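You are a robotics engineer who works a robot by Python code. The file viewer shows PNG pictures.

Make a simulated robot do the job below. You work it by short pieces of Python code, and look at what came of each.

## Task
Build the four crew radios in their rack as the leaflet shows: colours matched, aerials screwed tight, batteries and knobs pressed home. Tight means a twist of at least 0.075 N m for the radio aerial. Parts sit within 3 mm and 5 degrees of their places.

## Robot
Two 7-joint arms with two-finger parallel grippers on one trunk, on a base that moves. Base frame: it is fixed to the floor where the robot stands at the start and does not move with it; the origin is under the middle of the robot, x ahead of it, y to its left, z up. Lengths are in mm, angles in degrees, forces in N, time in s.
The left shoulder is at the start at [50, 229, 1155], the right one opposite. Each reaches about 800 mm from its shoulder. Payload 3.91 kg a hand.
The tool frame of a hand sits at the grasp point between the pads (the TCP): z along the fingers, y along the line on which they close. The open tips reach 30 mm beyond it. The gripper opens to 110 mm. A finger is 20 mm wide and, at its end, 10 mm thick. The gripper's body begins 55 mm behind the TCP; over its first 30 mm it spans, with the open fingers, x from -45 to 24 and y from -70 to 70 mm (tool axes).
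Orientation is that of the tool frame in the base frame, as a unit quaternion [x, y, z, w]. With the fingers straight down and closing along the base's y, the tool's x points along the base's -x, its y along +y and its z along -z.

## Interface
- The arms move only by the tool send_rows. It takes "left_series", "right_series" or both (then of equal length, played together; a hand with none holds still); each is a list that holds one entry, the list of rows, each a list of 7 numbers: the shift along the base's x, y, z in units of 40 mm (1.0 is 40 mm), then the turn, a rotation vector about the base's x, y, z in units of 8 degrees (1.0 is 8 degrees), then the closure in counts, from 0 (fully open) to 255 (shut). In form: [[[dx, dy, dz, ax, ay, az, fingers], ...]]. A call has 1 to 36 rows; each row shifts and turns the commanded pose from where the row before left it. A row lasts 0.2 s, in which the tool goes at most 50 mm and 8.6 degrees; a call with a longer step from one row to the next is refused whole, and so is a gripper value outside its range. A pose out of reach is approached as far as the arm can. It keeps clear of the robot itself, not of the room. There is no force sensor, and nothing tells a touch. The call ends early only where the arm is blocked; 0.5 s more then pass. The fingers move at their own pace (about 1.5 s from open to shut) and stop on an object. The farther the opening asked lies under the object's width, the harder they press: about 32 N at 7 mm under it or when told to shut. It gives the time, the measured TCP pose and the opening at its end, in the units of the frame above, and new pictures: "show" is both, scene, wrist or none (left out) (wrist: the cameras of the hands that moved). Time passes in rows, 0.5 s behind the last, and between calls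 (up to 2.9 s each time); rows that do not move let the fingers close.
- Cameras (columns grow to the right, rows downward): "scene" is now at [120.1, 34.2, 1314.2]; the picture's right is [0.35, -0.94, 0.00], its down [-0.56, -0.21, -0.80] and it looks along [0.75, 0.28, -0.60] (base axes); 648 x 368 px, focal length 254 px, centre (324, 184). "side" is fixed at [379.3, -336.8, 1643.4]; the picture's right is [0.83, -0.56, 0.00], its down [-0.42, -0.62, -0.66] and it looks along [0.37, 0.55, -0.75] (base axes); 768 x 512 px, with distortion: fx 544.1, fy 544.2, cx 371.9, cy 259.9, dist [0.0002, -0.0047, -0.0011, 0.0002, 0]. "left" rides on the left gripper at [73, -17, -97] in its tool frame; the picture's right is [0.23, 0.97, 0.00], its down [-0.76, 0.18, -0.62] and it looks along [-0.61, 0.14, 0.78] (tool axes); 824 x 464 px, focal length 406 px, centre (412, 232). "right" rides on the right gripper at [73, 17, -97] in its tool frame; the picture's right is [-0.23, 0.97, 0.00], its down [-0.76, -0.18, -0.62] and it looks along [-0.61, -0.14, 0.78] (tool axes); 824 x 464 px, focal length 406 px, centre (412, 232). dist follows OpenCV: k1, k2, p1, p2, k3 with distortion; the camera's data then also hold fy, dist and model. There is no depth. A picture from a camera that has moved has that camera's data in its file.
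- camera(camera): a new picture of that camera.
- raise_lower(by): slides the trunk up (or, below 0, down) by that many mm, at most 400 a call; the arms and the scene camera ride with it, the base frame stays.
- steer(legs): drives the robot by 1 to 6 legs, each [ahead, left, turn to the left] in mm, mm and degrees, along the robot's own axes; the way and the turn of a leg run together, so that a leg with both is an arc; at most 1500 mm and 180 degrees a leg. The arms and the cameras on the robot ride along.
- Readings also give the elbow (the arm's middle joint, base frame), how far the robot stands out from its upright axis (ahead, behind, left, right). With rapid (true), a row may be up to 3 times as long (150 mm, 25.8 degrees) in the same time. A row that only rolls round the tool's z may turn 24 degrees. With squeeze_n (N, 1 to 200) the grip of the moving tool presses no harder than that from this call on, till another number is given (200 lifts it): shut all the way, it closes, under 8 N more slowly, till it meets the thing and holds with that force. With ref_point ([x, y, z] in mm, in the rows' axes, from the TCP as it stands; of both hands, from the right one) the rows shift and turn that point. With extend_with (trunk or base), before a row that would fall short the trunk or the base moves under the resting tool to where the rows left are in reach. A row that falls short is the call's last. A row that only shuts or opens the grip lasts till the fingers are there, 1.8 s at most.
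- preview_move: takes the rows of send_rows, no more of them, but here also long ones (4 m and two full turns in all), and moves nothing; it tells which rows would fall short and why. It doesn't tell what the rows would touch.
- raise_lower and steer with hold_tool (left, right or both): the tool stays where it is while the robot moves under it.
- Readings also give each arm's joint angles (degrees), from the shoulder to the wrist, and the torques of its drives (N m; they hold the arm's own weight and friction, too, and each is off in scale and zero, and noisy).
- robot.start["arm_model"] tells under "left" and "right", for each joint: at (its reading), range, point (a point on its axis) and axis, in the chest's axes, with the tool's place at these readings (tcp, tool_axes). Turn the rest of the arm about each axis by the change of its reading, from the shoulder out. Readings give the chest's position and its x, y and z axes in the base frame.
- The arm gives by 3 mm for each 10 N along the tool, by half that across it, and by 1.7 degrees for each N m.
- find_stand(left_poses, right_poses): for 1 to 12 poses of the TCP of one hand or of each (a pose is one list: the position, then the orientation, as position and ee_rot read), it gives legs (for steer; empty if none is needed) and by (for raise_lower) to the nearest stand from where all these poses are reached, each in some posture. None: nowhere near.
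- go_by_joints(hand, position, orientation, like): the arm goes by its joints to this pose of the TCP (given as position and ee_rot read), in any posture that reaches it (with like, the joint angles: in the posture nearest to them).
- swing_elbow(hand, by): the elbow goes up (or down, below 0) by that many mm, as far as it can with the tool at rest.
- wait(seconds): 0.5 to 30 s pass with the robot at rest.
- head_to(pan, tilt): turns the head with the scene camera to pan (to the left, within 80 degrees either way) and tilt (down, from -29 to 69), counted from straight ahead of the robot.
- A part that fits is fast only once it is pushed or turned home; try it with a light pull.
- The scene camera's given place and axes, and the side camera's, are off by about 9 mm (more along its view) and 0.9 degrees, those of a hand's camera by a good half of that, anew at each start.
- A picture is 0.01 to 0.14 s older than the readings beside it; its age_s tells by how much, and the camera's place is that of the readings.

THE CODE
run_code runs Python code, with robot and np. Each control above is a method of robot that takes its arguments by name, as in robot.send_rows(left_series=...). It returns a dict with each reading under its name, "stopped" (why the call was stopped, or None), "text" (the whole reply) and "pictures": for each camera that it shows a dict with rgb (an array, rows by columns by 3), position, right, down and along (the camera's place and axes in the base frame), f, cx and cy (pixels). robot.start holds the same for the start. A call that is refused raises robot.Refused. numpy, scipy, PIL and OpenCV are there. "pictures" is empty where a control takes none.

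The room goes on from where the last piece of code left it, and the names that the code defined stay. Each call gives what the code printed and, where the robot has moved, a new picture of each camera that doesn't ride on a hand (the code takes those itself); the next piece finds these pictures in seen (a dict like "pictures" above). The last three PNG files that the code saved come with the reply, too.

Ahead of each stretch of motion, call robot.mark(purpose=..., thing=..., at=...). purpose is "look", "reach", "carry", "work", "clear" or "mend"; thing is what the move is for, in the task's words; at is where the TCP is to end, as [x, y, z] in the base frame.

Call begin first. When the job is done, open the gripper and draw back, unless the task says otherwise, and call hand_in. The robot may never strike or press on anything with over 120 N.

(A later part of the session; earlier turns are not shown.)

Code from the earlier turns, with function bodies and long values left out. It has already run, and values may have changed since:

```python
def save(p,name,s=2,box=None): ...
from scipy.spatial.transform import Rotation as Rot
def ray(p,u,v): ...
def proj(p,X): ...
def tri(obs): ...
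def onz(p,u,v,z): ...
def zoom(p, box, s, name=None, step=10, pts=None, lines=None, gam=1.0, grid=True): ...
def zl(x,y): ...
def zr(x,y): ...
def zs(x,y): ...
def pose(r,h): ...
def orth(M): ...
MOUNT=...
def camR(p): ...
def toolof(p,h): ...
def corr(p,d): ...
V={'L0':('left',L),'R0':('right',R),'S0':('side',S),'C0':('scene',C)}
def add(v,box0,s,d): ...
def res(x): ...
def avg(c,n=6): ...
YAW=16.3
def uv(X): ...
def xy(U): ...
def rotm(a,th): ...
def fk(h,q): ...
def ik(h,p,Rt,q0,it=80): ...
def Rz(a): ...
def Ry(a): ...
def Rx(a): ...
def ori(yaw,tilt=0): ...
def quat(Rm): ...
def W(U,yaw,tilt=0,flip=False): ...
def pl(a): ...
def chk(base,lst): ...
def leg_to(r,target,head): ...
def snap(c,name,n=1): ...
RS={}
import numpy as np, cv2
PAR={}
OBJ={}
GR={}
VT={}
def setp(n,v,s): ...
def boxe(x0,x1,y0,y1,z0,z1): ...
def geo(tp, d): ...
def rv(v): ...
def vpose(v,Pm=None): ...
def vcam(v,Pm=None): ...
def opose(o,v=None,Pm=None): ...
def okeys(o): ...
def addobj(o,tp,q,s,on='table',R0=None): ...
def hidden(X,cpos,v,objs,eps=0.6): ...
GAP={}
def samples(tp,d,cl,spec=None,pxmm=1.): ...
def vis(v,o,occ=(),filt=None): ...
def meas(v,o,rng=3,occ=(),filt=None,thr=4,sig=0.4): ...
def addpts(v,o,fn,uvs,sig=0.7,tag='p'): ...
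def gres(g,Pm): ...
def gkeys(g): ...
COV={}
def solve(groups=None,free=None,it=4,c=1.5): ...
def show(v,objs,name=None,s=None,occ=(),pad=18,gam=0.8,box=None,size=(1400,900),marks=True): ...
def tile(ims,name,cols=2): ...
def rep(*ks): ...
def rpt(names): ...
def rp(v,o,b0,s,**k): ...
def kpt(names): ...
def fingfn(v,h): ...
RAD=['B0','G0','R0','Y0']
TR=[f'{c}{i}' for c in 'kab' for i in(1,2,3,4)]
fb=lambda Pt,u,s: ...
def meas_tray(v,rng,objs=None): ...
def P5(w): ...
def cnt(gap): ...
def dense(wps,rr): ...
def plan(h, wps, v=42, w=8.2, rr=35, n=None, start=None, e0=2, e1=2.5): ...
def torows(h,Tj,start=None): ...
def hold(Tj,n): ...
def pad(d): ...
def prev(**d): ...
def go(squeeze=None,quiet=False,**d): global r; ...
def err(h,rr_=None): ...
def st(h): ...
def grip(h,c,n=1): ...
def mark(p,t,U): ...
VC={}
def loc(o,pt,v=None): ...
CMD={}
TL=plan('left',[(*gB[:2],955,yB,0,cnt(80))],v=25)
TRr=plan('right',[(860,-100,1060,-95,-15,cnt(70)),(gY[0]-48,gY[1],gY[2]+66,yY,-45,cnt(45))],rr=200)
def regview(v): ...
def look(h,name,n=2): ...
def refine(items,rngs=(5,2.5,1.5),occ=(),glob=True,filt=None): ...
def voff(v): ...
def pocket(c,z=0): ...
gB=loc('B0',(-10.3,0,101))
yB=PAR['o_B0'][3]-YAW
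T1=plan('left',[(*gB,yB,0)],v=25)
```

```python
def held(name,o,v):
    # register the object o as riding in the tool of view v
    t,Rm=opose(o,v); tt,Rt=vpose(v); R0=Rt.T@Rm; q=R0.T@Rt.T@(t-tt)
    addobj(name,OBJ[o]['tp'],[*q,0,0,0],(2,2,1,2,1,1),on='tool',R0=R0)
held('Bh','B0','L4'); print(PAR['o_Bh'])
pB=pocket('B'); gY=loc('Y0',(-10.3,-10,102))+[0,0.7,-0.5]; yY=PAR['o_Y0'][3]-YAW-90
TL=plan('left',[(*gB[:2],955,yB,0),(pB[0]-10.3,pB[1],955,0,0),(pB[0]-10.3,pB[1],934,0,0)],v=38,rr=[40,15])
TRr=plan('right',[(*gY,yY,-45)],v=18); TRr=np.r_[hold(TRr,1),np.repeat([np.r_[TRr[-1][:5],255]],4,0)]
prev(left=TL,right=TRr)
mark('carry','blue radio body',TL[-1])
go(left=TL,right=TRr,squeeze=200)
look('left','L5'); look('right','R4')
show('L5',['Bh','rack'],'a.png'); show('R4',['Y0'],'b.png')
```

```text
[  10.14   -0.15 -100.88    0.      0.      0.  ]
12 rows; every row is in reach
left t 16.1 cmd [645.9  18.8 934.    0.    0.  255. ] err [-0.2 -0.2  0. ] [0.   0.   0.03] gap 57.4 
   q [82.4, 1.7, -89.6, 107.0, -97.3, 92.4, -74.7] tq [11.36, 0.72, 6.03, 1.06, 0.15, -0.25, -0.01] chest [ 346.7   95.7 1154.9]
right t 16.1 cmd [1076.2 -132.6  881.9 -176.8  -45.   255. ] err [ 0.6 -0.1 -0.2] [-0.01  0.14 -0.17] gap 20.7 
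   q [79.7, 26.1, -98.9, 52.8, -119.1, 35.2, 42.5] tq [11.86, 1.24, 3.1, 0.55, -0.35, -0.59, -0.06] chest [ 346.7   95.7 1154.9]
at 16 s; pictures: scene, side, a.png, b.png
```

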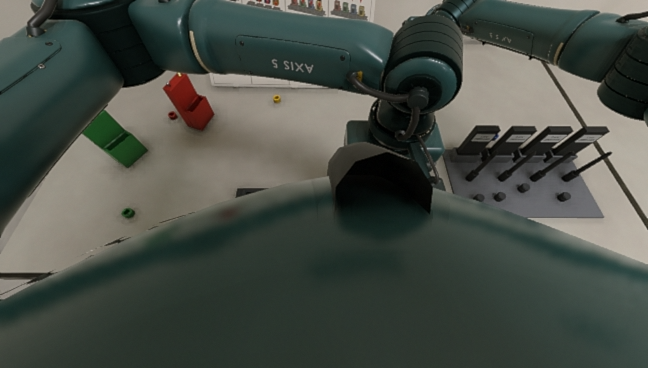

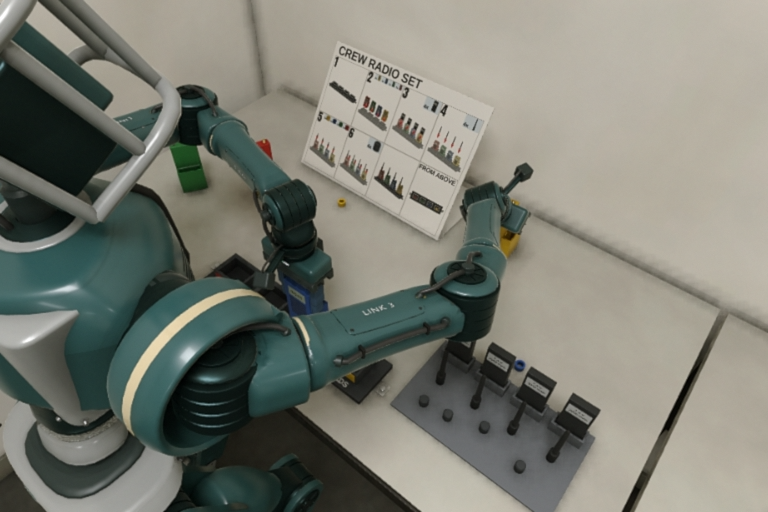

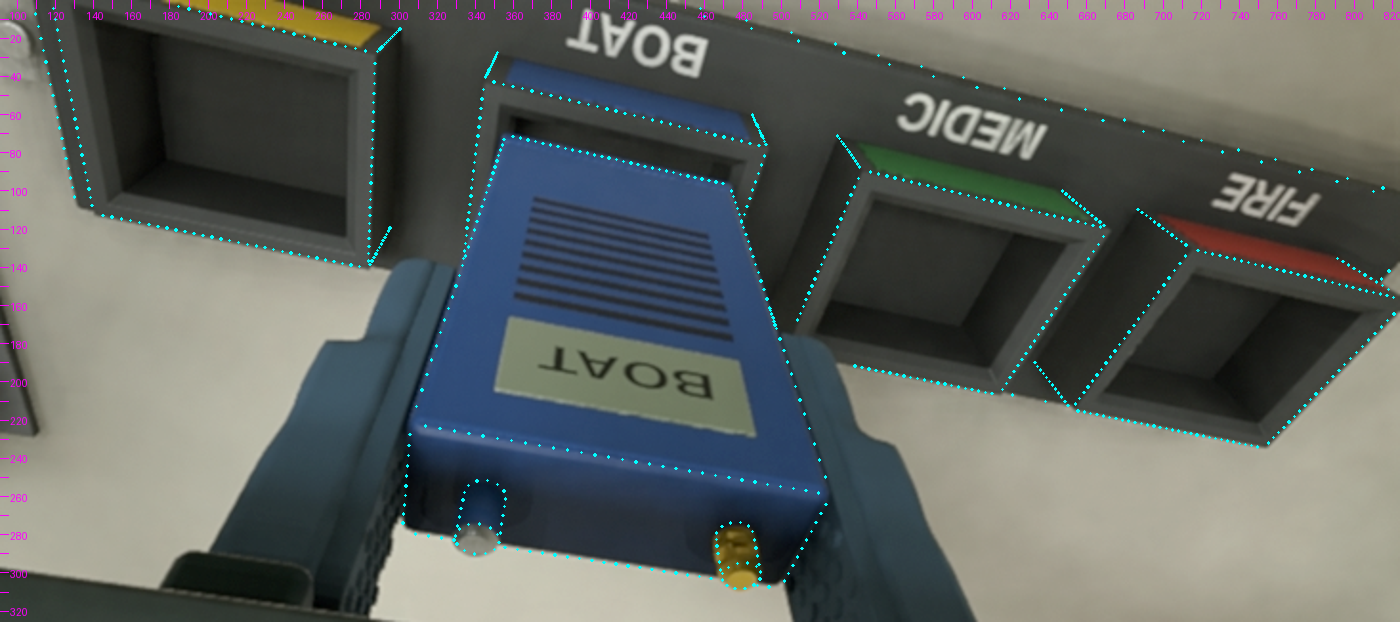

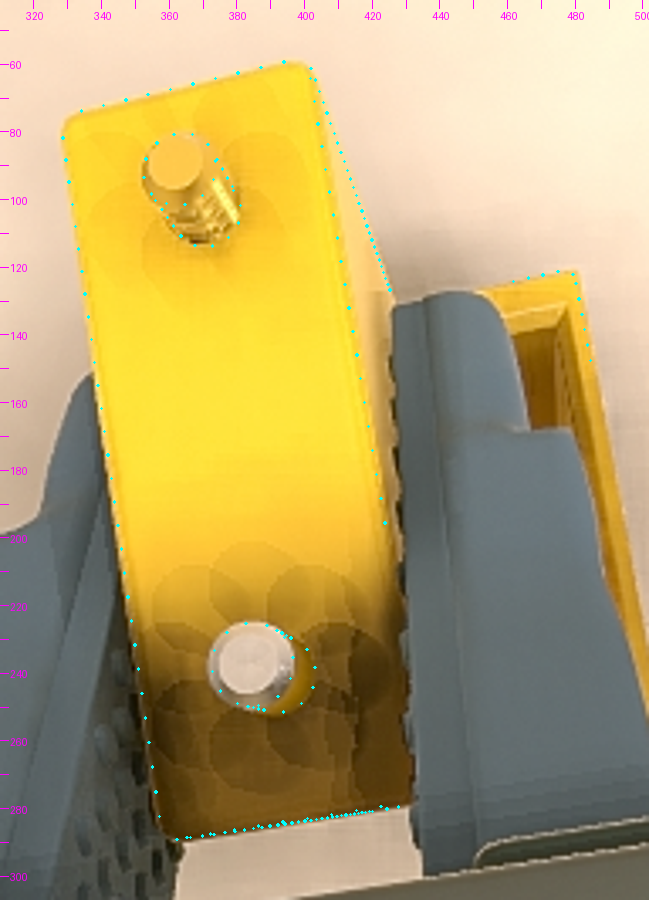

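```python
held('Yh','Y0','R4')
# gripped parts are centred between the pads: use that in the calibration
def centred(o,pt,sig=0.15):
    def fn(Pm):
        q=Pm['o_'+o]; Rm=OBJ[o]['R0']@rv([q[4],q[5],0])@Rz(q[3]); p=OBJ[o]['R0']@q[:3]+Rm@np.array(pt(Pm['d_'+OBJ[o]['tp']]))
        return np.array([p[1]/sig,np.degrees(Rm[1,2])/0.15])
    GR[('c',o)]=dict(fn=fn,keys=['o_'+o,'d_'+OBJ[o]['tp']],nr=True)
centred('Bh',lambda d:(-10,0,90)); centred('Yh',lambda d:(-d[1]/2+d[2]/2,0,90))
refine([('L5','Bh'),('L5','rack'),('R4','Yh')],rngs=(3,2,1.5),occ=['Bh'] if 0 else ())
meas('L5','rack',1.5,occ=['Bh']); solve(it=3)
rep('cal_left','cal_right','ztab','d_radio','d_rack','dv_L5','o_Bh','o_Yh','fing')
print(pocket('B'),loc('Bh',(0,0,0),'L5'),loc('Yh',(0,0,0),'R4'),loc('Y0',(0,0,0)))
c5=vcam('L5'); t,Rm=opose('rack'); lines=[]
for zf in(8,12):
    lines.append(proj(c5,np.array([(21.5,-150+29.5,zf),(21.5,-150-29.5,zf),(-21.5,-150-29.5,zf)])@Rm.T+t))
lines.append(proj(c5,np.array([(-21.5,-150+29.5,38.5),(21.5,-150+29.5,38.5),(21.5,-150-29.5,38.5),(-21.5,-150-29.5,38.5)])@Rm.T+t))
zoom(c5,(100,0,310,150),6,'a.png',lines=lines,gam=0.55)
```

```text
cal_left [ 0.44 -3.43  2.23 -0.22 -0.14  0.39] +- [0.18 0.36 0.5  0.04 0.04 0.05]
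cal_right [ 4.21  2.3   7.32  0.07  0.19 -0.28] +- [0.17 0.36 0.49 0.05 0.04 0.05]
ztab [780.31] +- [0.59]
d_radio [ 57.11  40.85  20.04 115.45  59.43  -9.93  18.08   2.7    7.79  -9.97 -17.78   2.87   8.49] +- [0.07 0.08 0.05 0.14 0.13 0.05 0.05 0.03 0.1  0.06 0.04 0.02 0.1 ]
d_rack [100.06  73.79  58.06  41.5  -49.73  44.68 209.6   10.89] +- [0.08 0.09 0.09 0.2  0.12 0.15 0.18 0.23]
dv_L5 [ 0.25 -0.4  -0.36 -0.02  0.05  0.  ] +- [0.28 0.24 0.29 0.04 0.06 0.04]
o_Bh [   9.94   -0.05 -101.43    0.15   -0.01    0.38] +- [0.31 0.18 0.55 0.21 0.07 0.09]
o_Yh [  10.74    9.72 -101.44   -0.25    0.04   -0.14] +- [0.18 0.37 0.49 0.11 0.08 0.09]
fing [ 9.54 29.8 ] +- [0.22 0.48]
[656.2   19.   780.31] [655.64  17.81 832.04] [1086.57 -143.24  780.96] [1086.79 -142.88  780.31]
at 16 s; pictures: a.png
```

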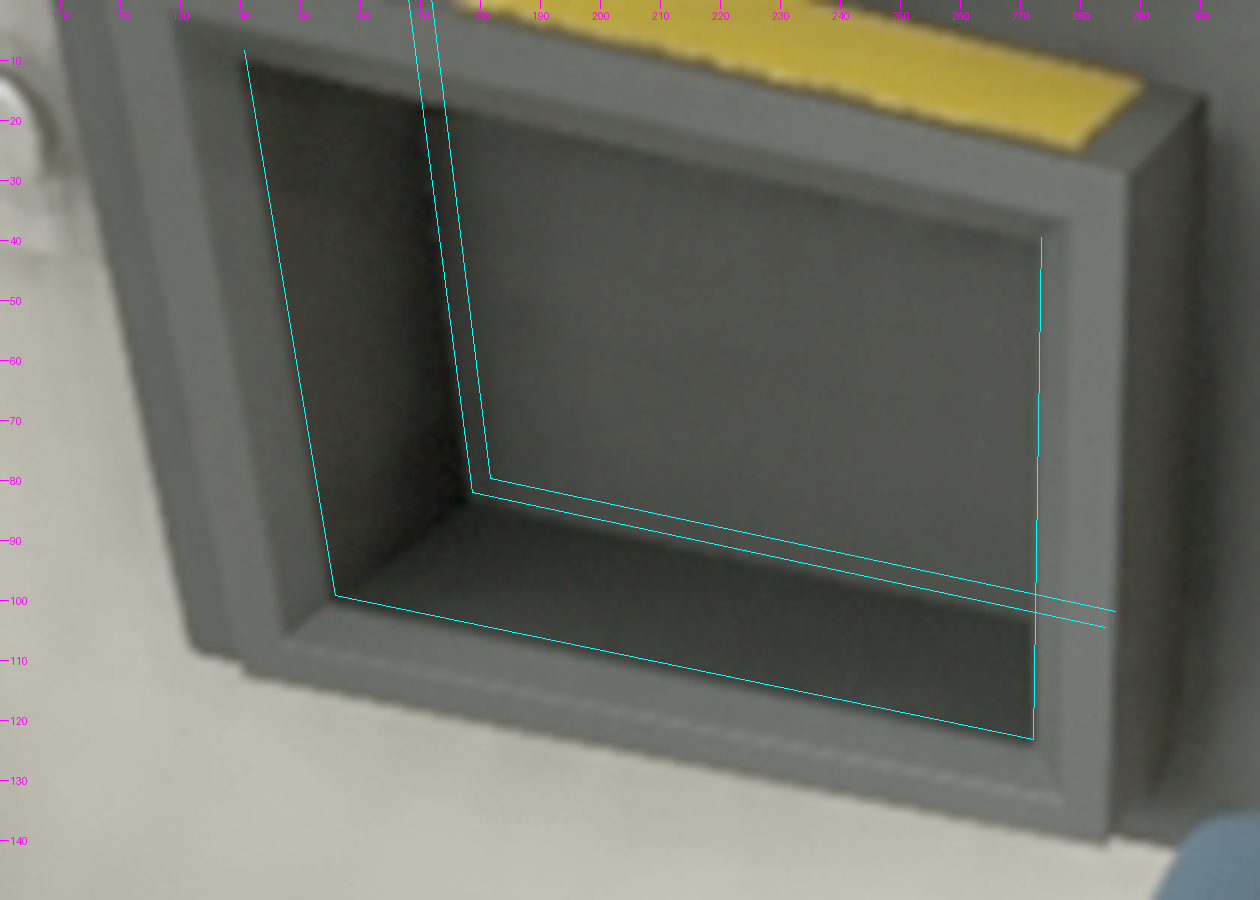

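```python
d=pocket('B')-loc('Bh',(0,0,0),'L5'); c=CMD['left']
tg=(c[0]+d[0],c[1]+d[1],892.3,-0.1,0)
mark('carry','blue radio body',tg)
go(left=plan('left',[(tg[0],tg[1],926,-0.1,0),tg],v=12,rr=3))
look('left','L6'); refine([('L6','Bh'),('L6','rack')],rngs=(3,1.5),occ=['Bh'],glob=False)
print(loc('Bh',(0,0,0),'L6')-pocket('B')); rep('dv_L6','o_Bh')
show('L6',['Bh','rack'],'a.png')
```

```text
left t 17.5 cmd [646.5  20.  892.3  -0.1   0.  255. ] err [-0.5 -0.6  3.3] [-0.02 -0.11  0.01] gap 57.4 
   q [79.2, 2.1, -93.8, 105.9, -101.7, 89.0, -75.5] tq [10.12, -0.03, 3.78, 0.53, 0.24, -0.13, -0.09] chest [ 346.5   95.7 1155.1]
[-0.57  0.32 13.14]
dv_L6 [-0.06  0.16  0.57 -0.01 -0.07 -0.03] +- [0.1  0.08 0.07 0.03 0.06 0.02]
o_Bh [   9.19   -0.23 -101.49    0.11   -0.08    0.74] +- [0.14 0.18 0.13 0.19 0.09 0.08]
at 18 s; pictures: scene, side, a.png
```

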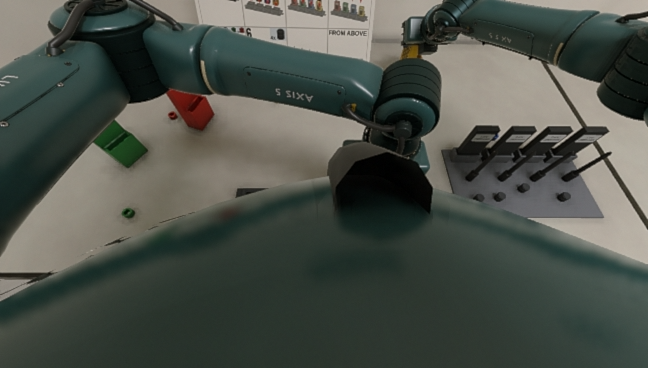

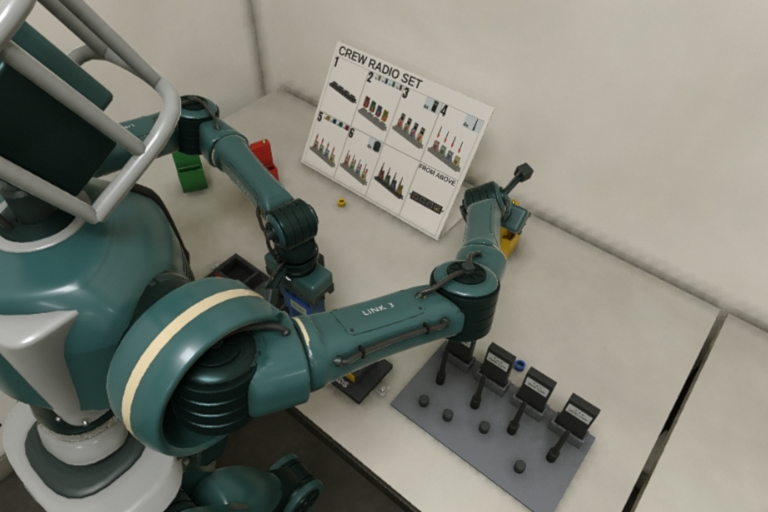

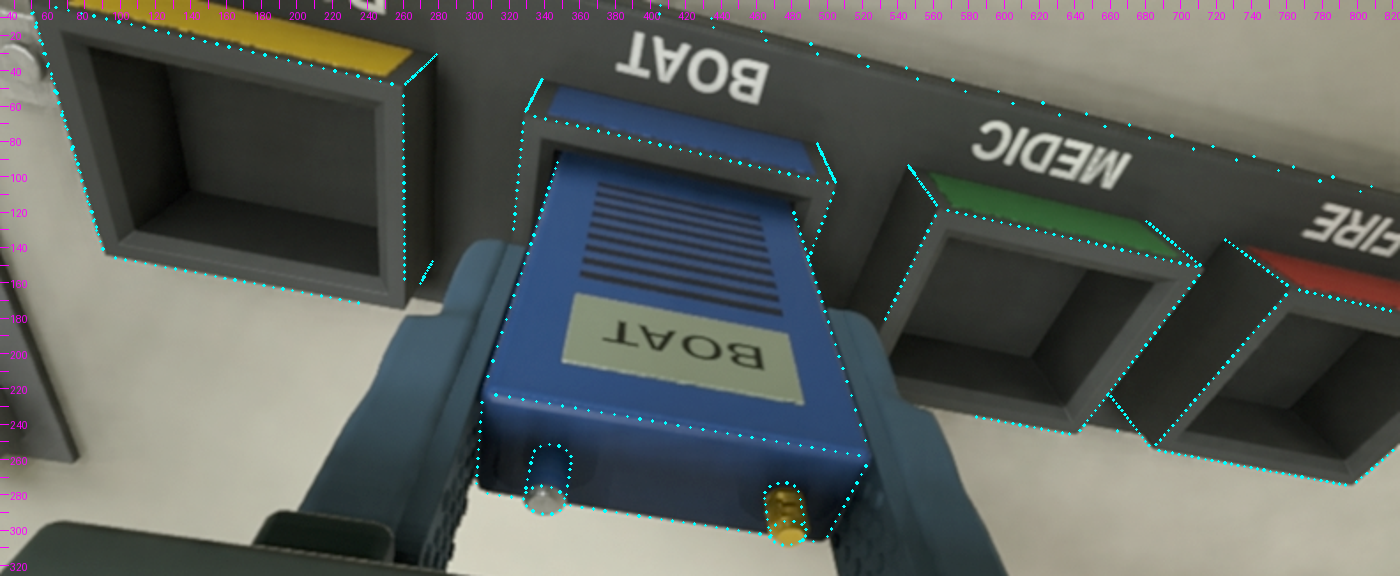

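```python
c=CMD['left'].copy(); gG=loc('G0',(-10.3,0,101)); yG=PAR['o_G0'][3]-YAW-180; pY=pocket('Y')
mark('clear','blue radio body',(c[0],c[1],965))
T0=np.array([np.r_[c[:2],894.5,c[3:5],cnt(80)]]*3)
TL=np.r_[T0,plan('left',[(c[0],c[1],975,0,0),(*gG[:2],975,yG,0),(*gG[:2],950,yG,0)],start=T0[-1],rr=[22,15],v=45)]
c=CMD['right']; ty=(pY[0]-10.7,pY[1]-9.3)
TRr=plan('right',[(c[0]-10,c[1],955,c[3],-45),(*ty,955,-90,-45),(*ty,935,-90,-45)],rr=[40,12],v=36)
prev(left=TL,right=TRr)
```

```text
20 rows; every row is in reach
at 18 s; pictures: scene, side
```

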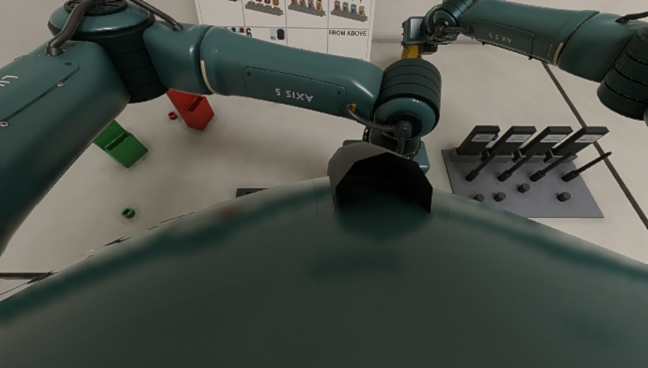

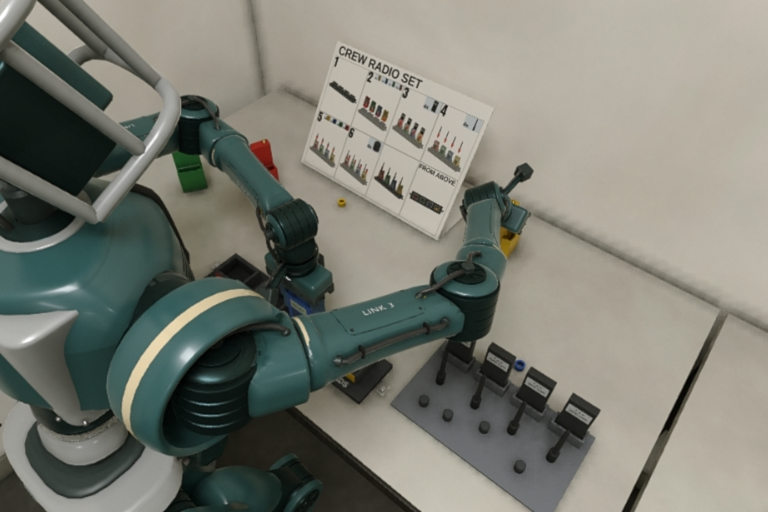

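```python
a=T0[:2].copy(); a[0,5]=255
go(left=a); look('left','L7')
mark('carry','yellow radio body (left hand on to the green body)',TRr[-1])
go(left=TL[3:],right=TRr)
look('left','L8'); look('right','R5')
show('L8',['G0'],'a.png',box=(0,0,824,464)); show('R5',['Yh','rack'],'b.png',box=(0,0,824,464))
```

```text
left t 18.2 cmd [646.5  20.  894.5  -0.1   0.   69.5] err [-0.2 -0.5  0.7] [ 0.1  -0.13  0.01] gap 79.5 
   q [79.2, 2.0, -93.9, 105.9, -101.7, 89.0, -75.5] tq [11.58, 0.39, 5.79, 1.39, 0.24, -0.14, -0.01] chest [ 346.6   95.7 1154.9]
left t 22.0 cmd [795.5 544.  950.   59.6   0.   69.5] err [ 0.1 -0.2  1. ] [0.02 0.26 0.02] gap 79.5 
   q [77.9, 73.5, -77.8, 91.4, -93.4, 90.9, -102.6] tq [9.32, 3.09, 5.78, 0.56, 0.12, -0.24, -0.02] chest [ 347.5   96.6 1157.8]
right t 22.0 cmd [645.4 -90.4 935.  -90.  -45.  255. ] err [-0.5  0.6 -0.8] [-0.11  0.3   0.01] gap 20.7 
   q [78.0, 83.2, -97.7, 132.8, -66.4, 45.9, -58.3] tq [4.96, 2.6, 3.32, 2.89, 0.56, -0.6, 0.03] chest [ 347.5   96.6 1157.8]
at 22 s; pictures: scene, side, a.png, b.png
```

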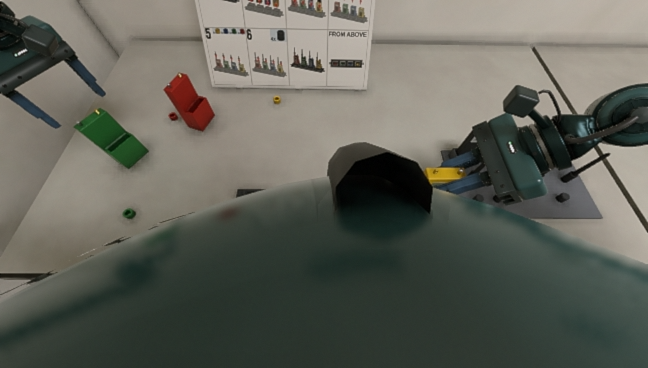

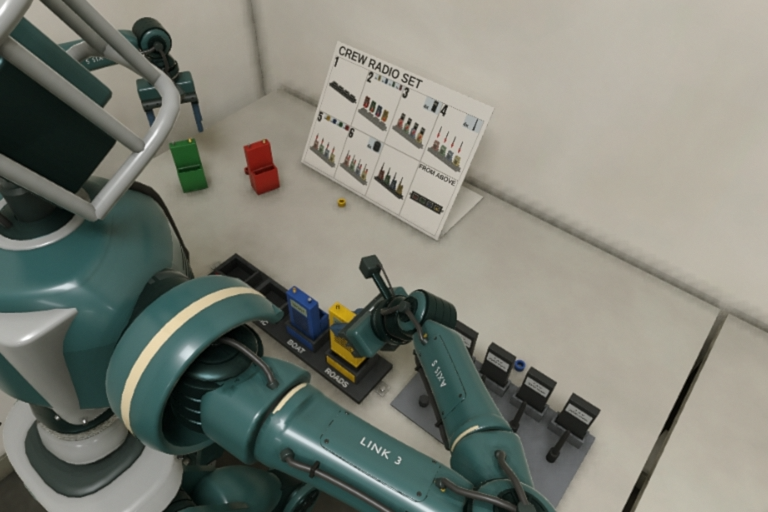

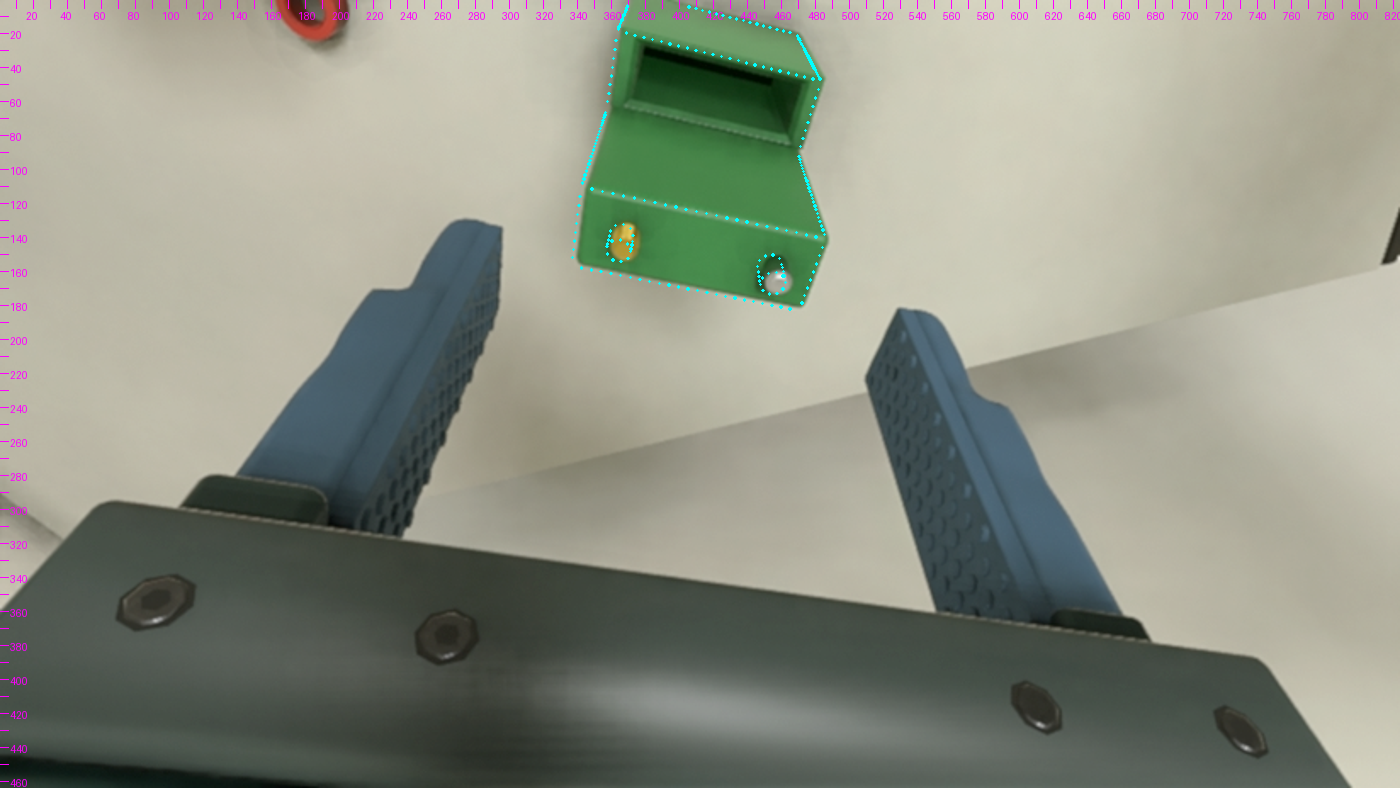

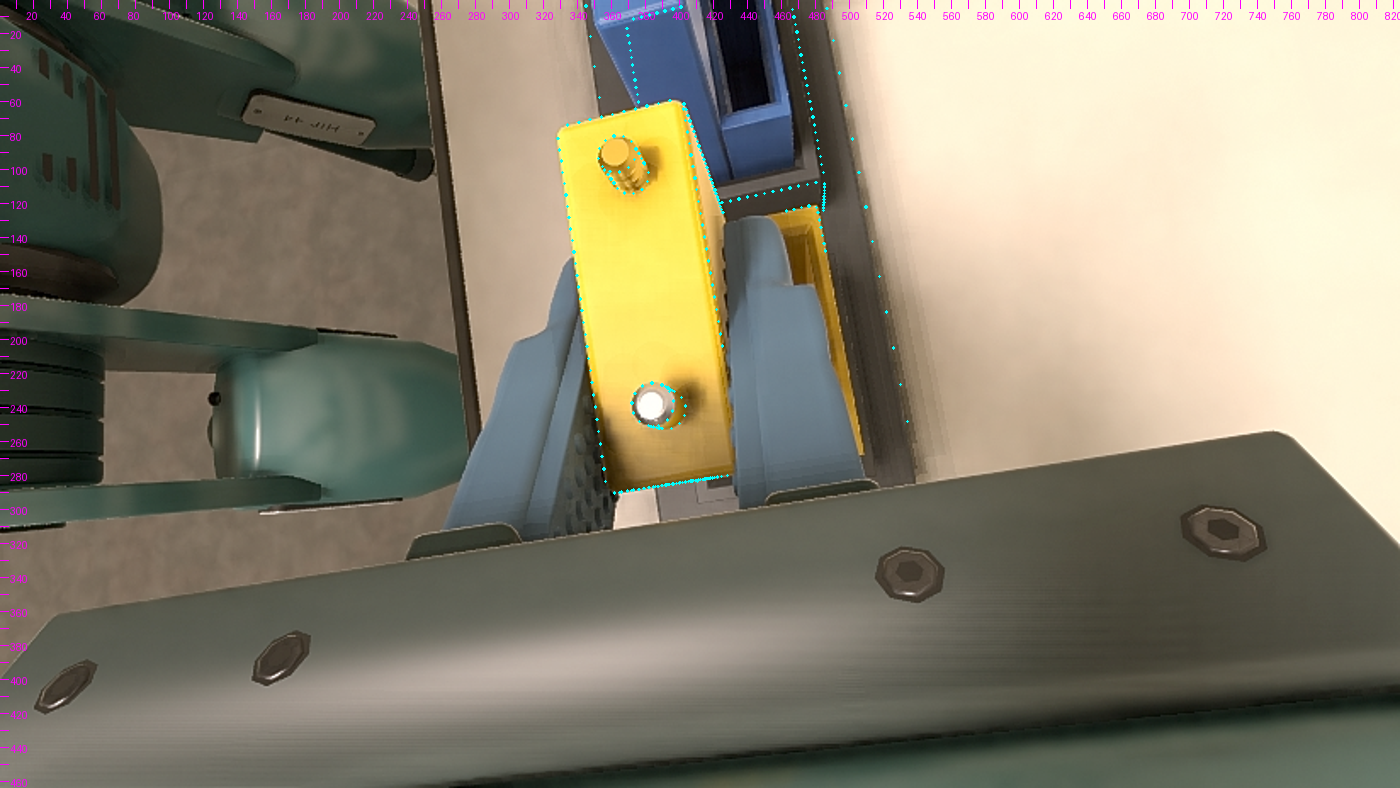

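```python
GR.pop(('L6','Bh'),None)
def inrack(c): addobj(c+'1','radio',[0,{'R':150,'G':50,'B':-50,'Y':-150}[c],13.5,0,0,0],(1.5,1.5,1,1.5,.1,.1),on='rack')
inrack('B')
refine([('L7','B1'),('L7','rack')],rngs=(3,1.5),occ=['B1','rack'],glob=False)
refine([('R5','Yh'),('R5','B1'),('R5','rack')],rngs=(4,2,1.5),occ=['Yh','B1','rack'],glob=False)
refine([('L8','G0')],rngs=(4,2,1.5))
rep('cal_left','cal_right','ztab','o_B1','dv_R5','dv_L8','o_Yh')
print(pocket('Y'),loc('Yh',(0,0,0),'R5'),loc('Yh',(0,0,100),'R5'),voff('R5'),voff('L8'))
show('R5',['Yh','B1','rack'],'a.png'); 
Sx=avg('side',3); cS=dict(vcam('S0')); cS['rgb']=Sx['rgb']
t,Rm=opose('Yh','R5'); zoom(cS,(280,270,410,410),7,'b.png',lines=[proj(cS,np.array(e)@Rm.T+t) for e in geo('radio',PAR['d_radio'])[0]])
```

```text
cal_left [ 0.37 -3.33  1.82 -0.21 -0.1   0.37] +- [0.16 0.31 0.44 0.04 0.04 0.04]
cal_right [ 4.14  2.36  7.03  0.06  0.21 -0.27] +- [0.16 0.31 0.45 0.04 0.04 0.04]
ztab [780.7] +- [0.5]
o_B1 [  1.01 -49.88  13.45  -0.33  -0.04  -0.11] +- [0.15 0.14 0.2  0.17 0.06 0.08]
dv_R5 [ 0.49 -0.16 -0.14 -0.07 -0.02 -0.1 ] +- [0.31 0.34 0.36 0.06 0.06 0.06]
dv_L8 [ 0.53  0.19  0.11  0.1  -0.01 -0.01] +- [0.32 0.33 0.26 0.06 0.05 0.07]
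o_Yh [  10.75    9.39 -101.09   -0.28   -0.05   -0.1 ] +- [0.16 0.3  0.44 0.09 0.06 0.08]
[655.82 -80.97 780.7 ] [655.97 -81.31 834.04] [656.11 -81.12 934.04] (array([ 0.19, -0.25,  0.17]), array([-0.14,  0.18, -0.05])) (array([ 0.4 , -0.04,  1.  ]), array([0.09, 0.12, 0.02]))
at 22 s; pictures: a.png, b.png
```

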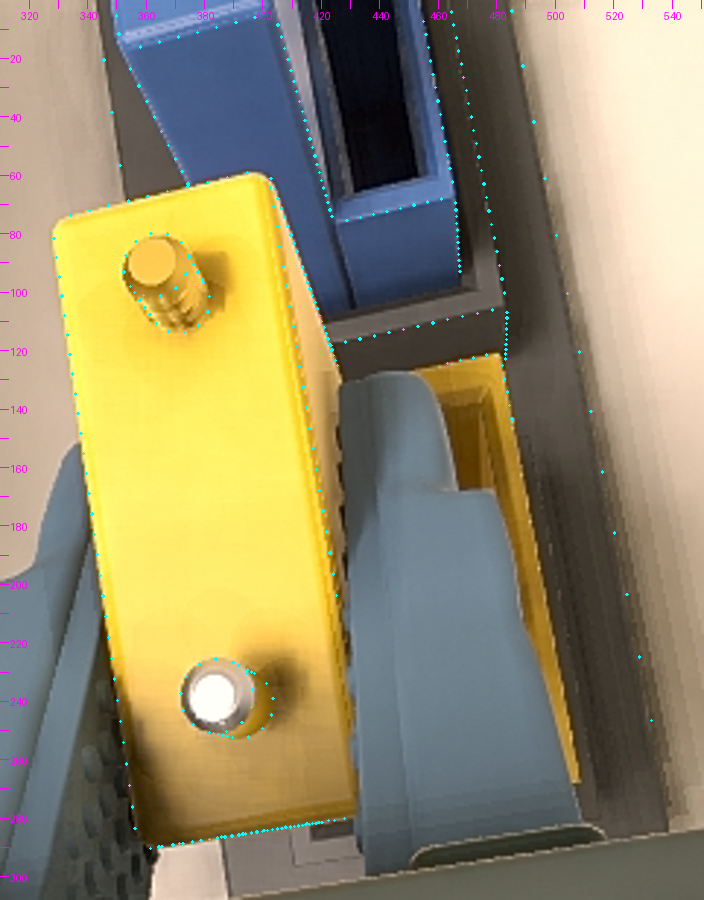

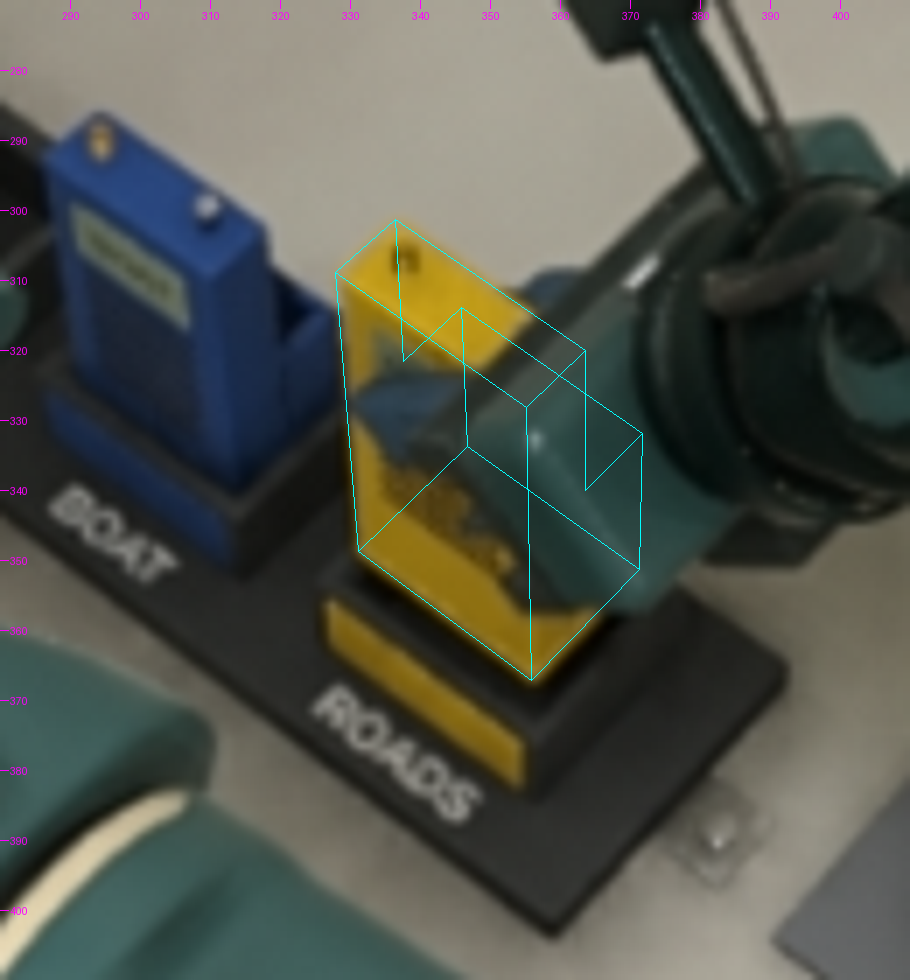

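```python
d=pocket('Y',13.2)-loc('Yh',(0,0,0),'R5'); c=CMD['right']; tg=(*(c[:3]+d),-90,-45)
gG=loc('G0',(-10.3,0,101))-voff('L8')[0]*[1,1,0]; yG=PAR['o_G0'][3]-YAW-180
mark('carry','yellow radio body (left hand grips the green body)',tg)
TL=plan('left',[(*gG,yG,0)],v=22); TL=np.r_[TL,TL[-1:],np.repeat([np.r_[TL[-1][:5],255]],3,0)]
go(right=plan('right',[(tg[0],tg[1],927,-90,-45),tg],v=11,rr=3),left=TL)
look('right','R6'); look('left','L9')
show('R6',['Yh','B1','rack'],'a.png'); show('L9',['G0'],'b.png')
```

```text
right t 24.6 cmd [645.2 -90.  894.9 -90.  -45.  255. ] err [-0.  -0.4 -1.1] [-0.16 -0.06  0.04] gap 20.7 
   q [78.7, 80.8, -106.2, 130.1, -68.3, 40.1, -62.3] tq [3.91, 2.87, 2.36, 2.26, 0.01, -0.34, -0.05] chest [ 347.1   96.4 1154.5]
left t 24.6 cmd [794.6 544.1 881.7  59.6   0.  255. ] err [-0.7  1.   0.7] [-0.04  0.11 -0.05] gap 57.6 
   q [76.3, 72.5, -87.6, 89.5, -94.1, 79.5, -102.9] tq [9.1, 4.24, 5.6, 0.37, 0.22, -0.1, -0.05] chest [ 347.1   96.4 1154.5]
at 25 s; pictures: scene, side, a.png, b.png
```

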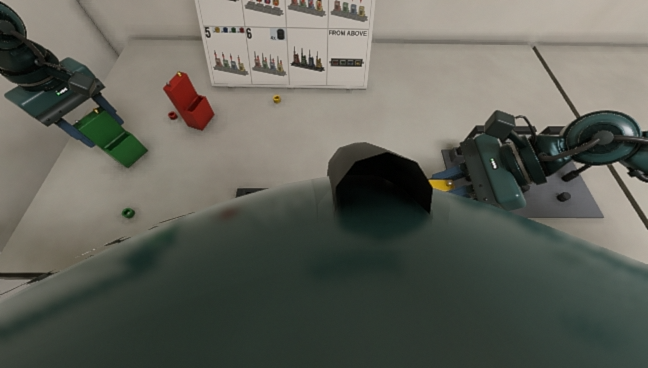

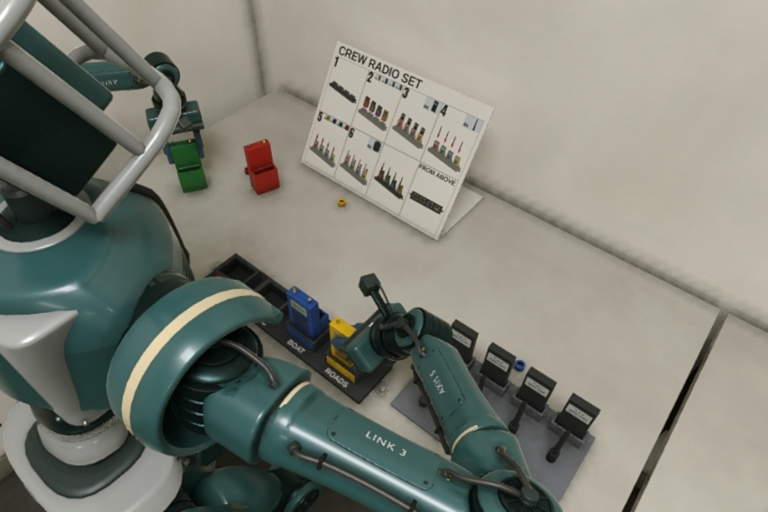

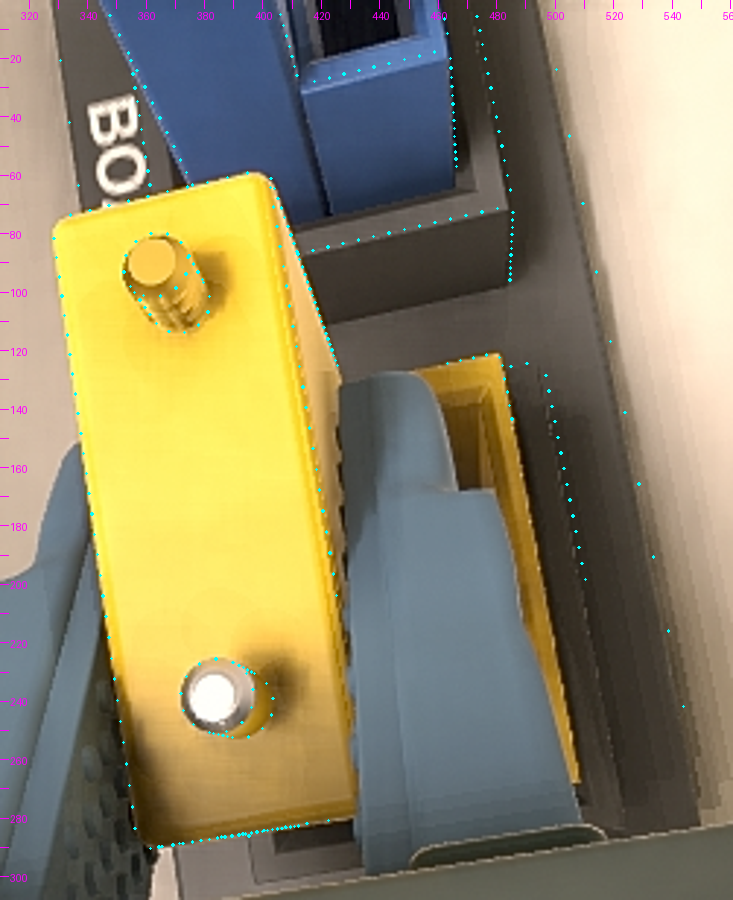

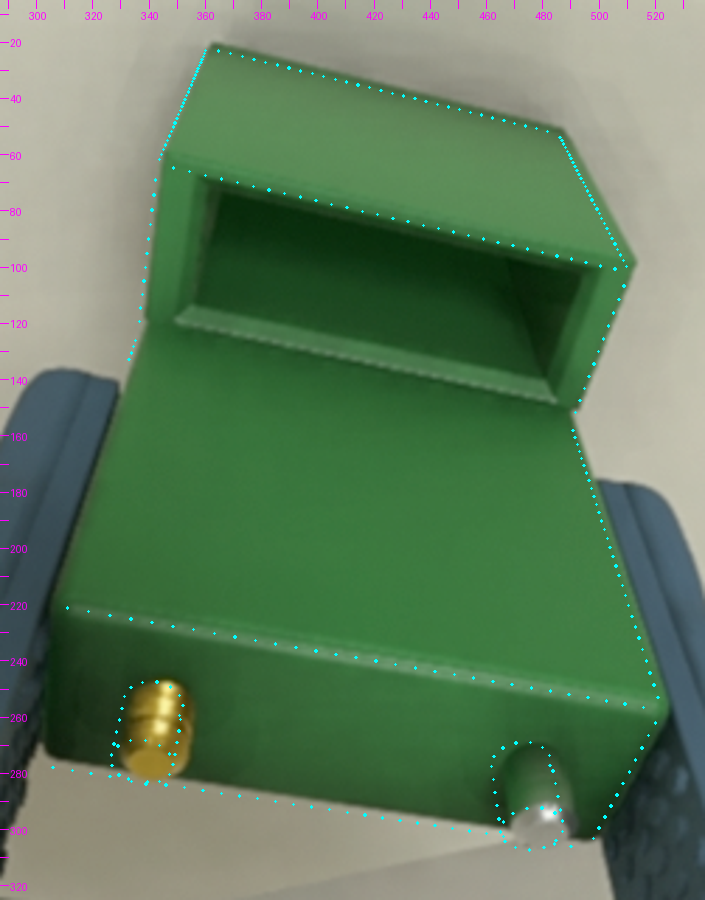

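```python
held('Gh','G0','L9'); centred('Gh',lambda d:(-10,0,90)); refine([('L9','Gh')],rngs=(5,2.5,1.5),glob=False); rep('o_Gh')
mark('clear','yellow radio body',CMD['right'][:3]+[0,-40,75])
go(right=grip('right',cnt(45))); look('right','R7')
c=CMD['right']; b1=loc('b1',(4,0,97.75))
TRr=plan('right',[(c[0],c[1]-45,c[2]+85,-90,-45),(b1[0],b1[1],975,-180,0,cnt(62)),(b1[0],b1[1],945,-180,0)],rr=[40,15],v=36)
c=CMD['left']; pG=pocket('G'); t=(pG[0]-10.3,pG[1])
TL=plan('left',[(c[0],c[1],955,c[3],0),(*t,955,180,0),(*t,935,180,0)],rr=[40,12],v=38)
prev(left=TL,right=TRr)
mark('carry','green radio body (right hand on to the first battery)',TL[-1])
go(left=TL,right=TRr)
look('left','L10'); look('right','R8')
show('L10',['Gh','B1','rack'],'a.png',box=(0,0,824,464)); show('R8',TR,'b.png',box=(0,0,824,464),gam=0.6)
```

```text
o_Gh [  11.72    0.26 -101.32    0.75    0.23   -0.7 ] +- [0.09 0.09 0.1  0.14 0.06 0.07]
right t 25.4 cmd [645.2 -90.  894.9 -90.  -45.  150.7] err [ 0.5  1.  -1. ] [-0.16 -0.06  0.04] gap 44.8 
   q [78.5, 80.7, -106.2, 130.1, -68.4, 40.0, -62.4] tq [4.18, 3.24, 3.08, 3.16, 0.45, -0.43, -0.04] chest [ 347.3   96.2 1154.5]
19 rows; every row is in reach
left t 29.9 cmd [645.7 119.  935.  180.    0.  255. ] err [-1.9  1.8 -1.1] [0.   0.   0.03] gap 57.6 
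   q [78.5, 21.0, -86.0, 124.1, -99.1, 95.9, 102.6] tq [11.22, 1.05, 5.66, 1.28, 0.25, -0.09, -0.04] chest [ 347.3   96.3 1154. ]
right t 29.9 cmd [ 790.2 -223.2  945.  -180.     0.   111.3] err [0.9 0.4 0.6] [ 0.11 -0.02 -0.09] gap 62.0 
   q [91.4, 63.6, -95.2, 104.5, -90.3, 85.9, 40.8] tq [8.11, 1.07, 3.92, 1.05, -0.11, -0.15, -0.04] chest [ 347.3   96.3 1154. ]
at 30 s; pictures: scene, side, a.png, b.png
```

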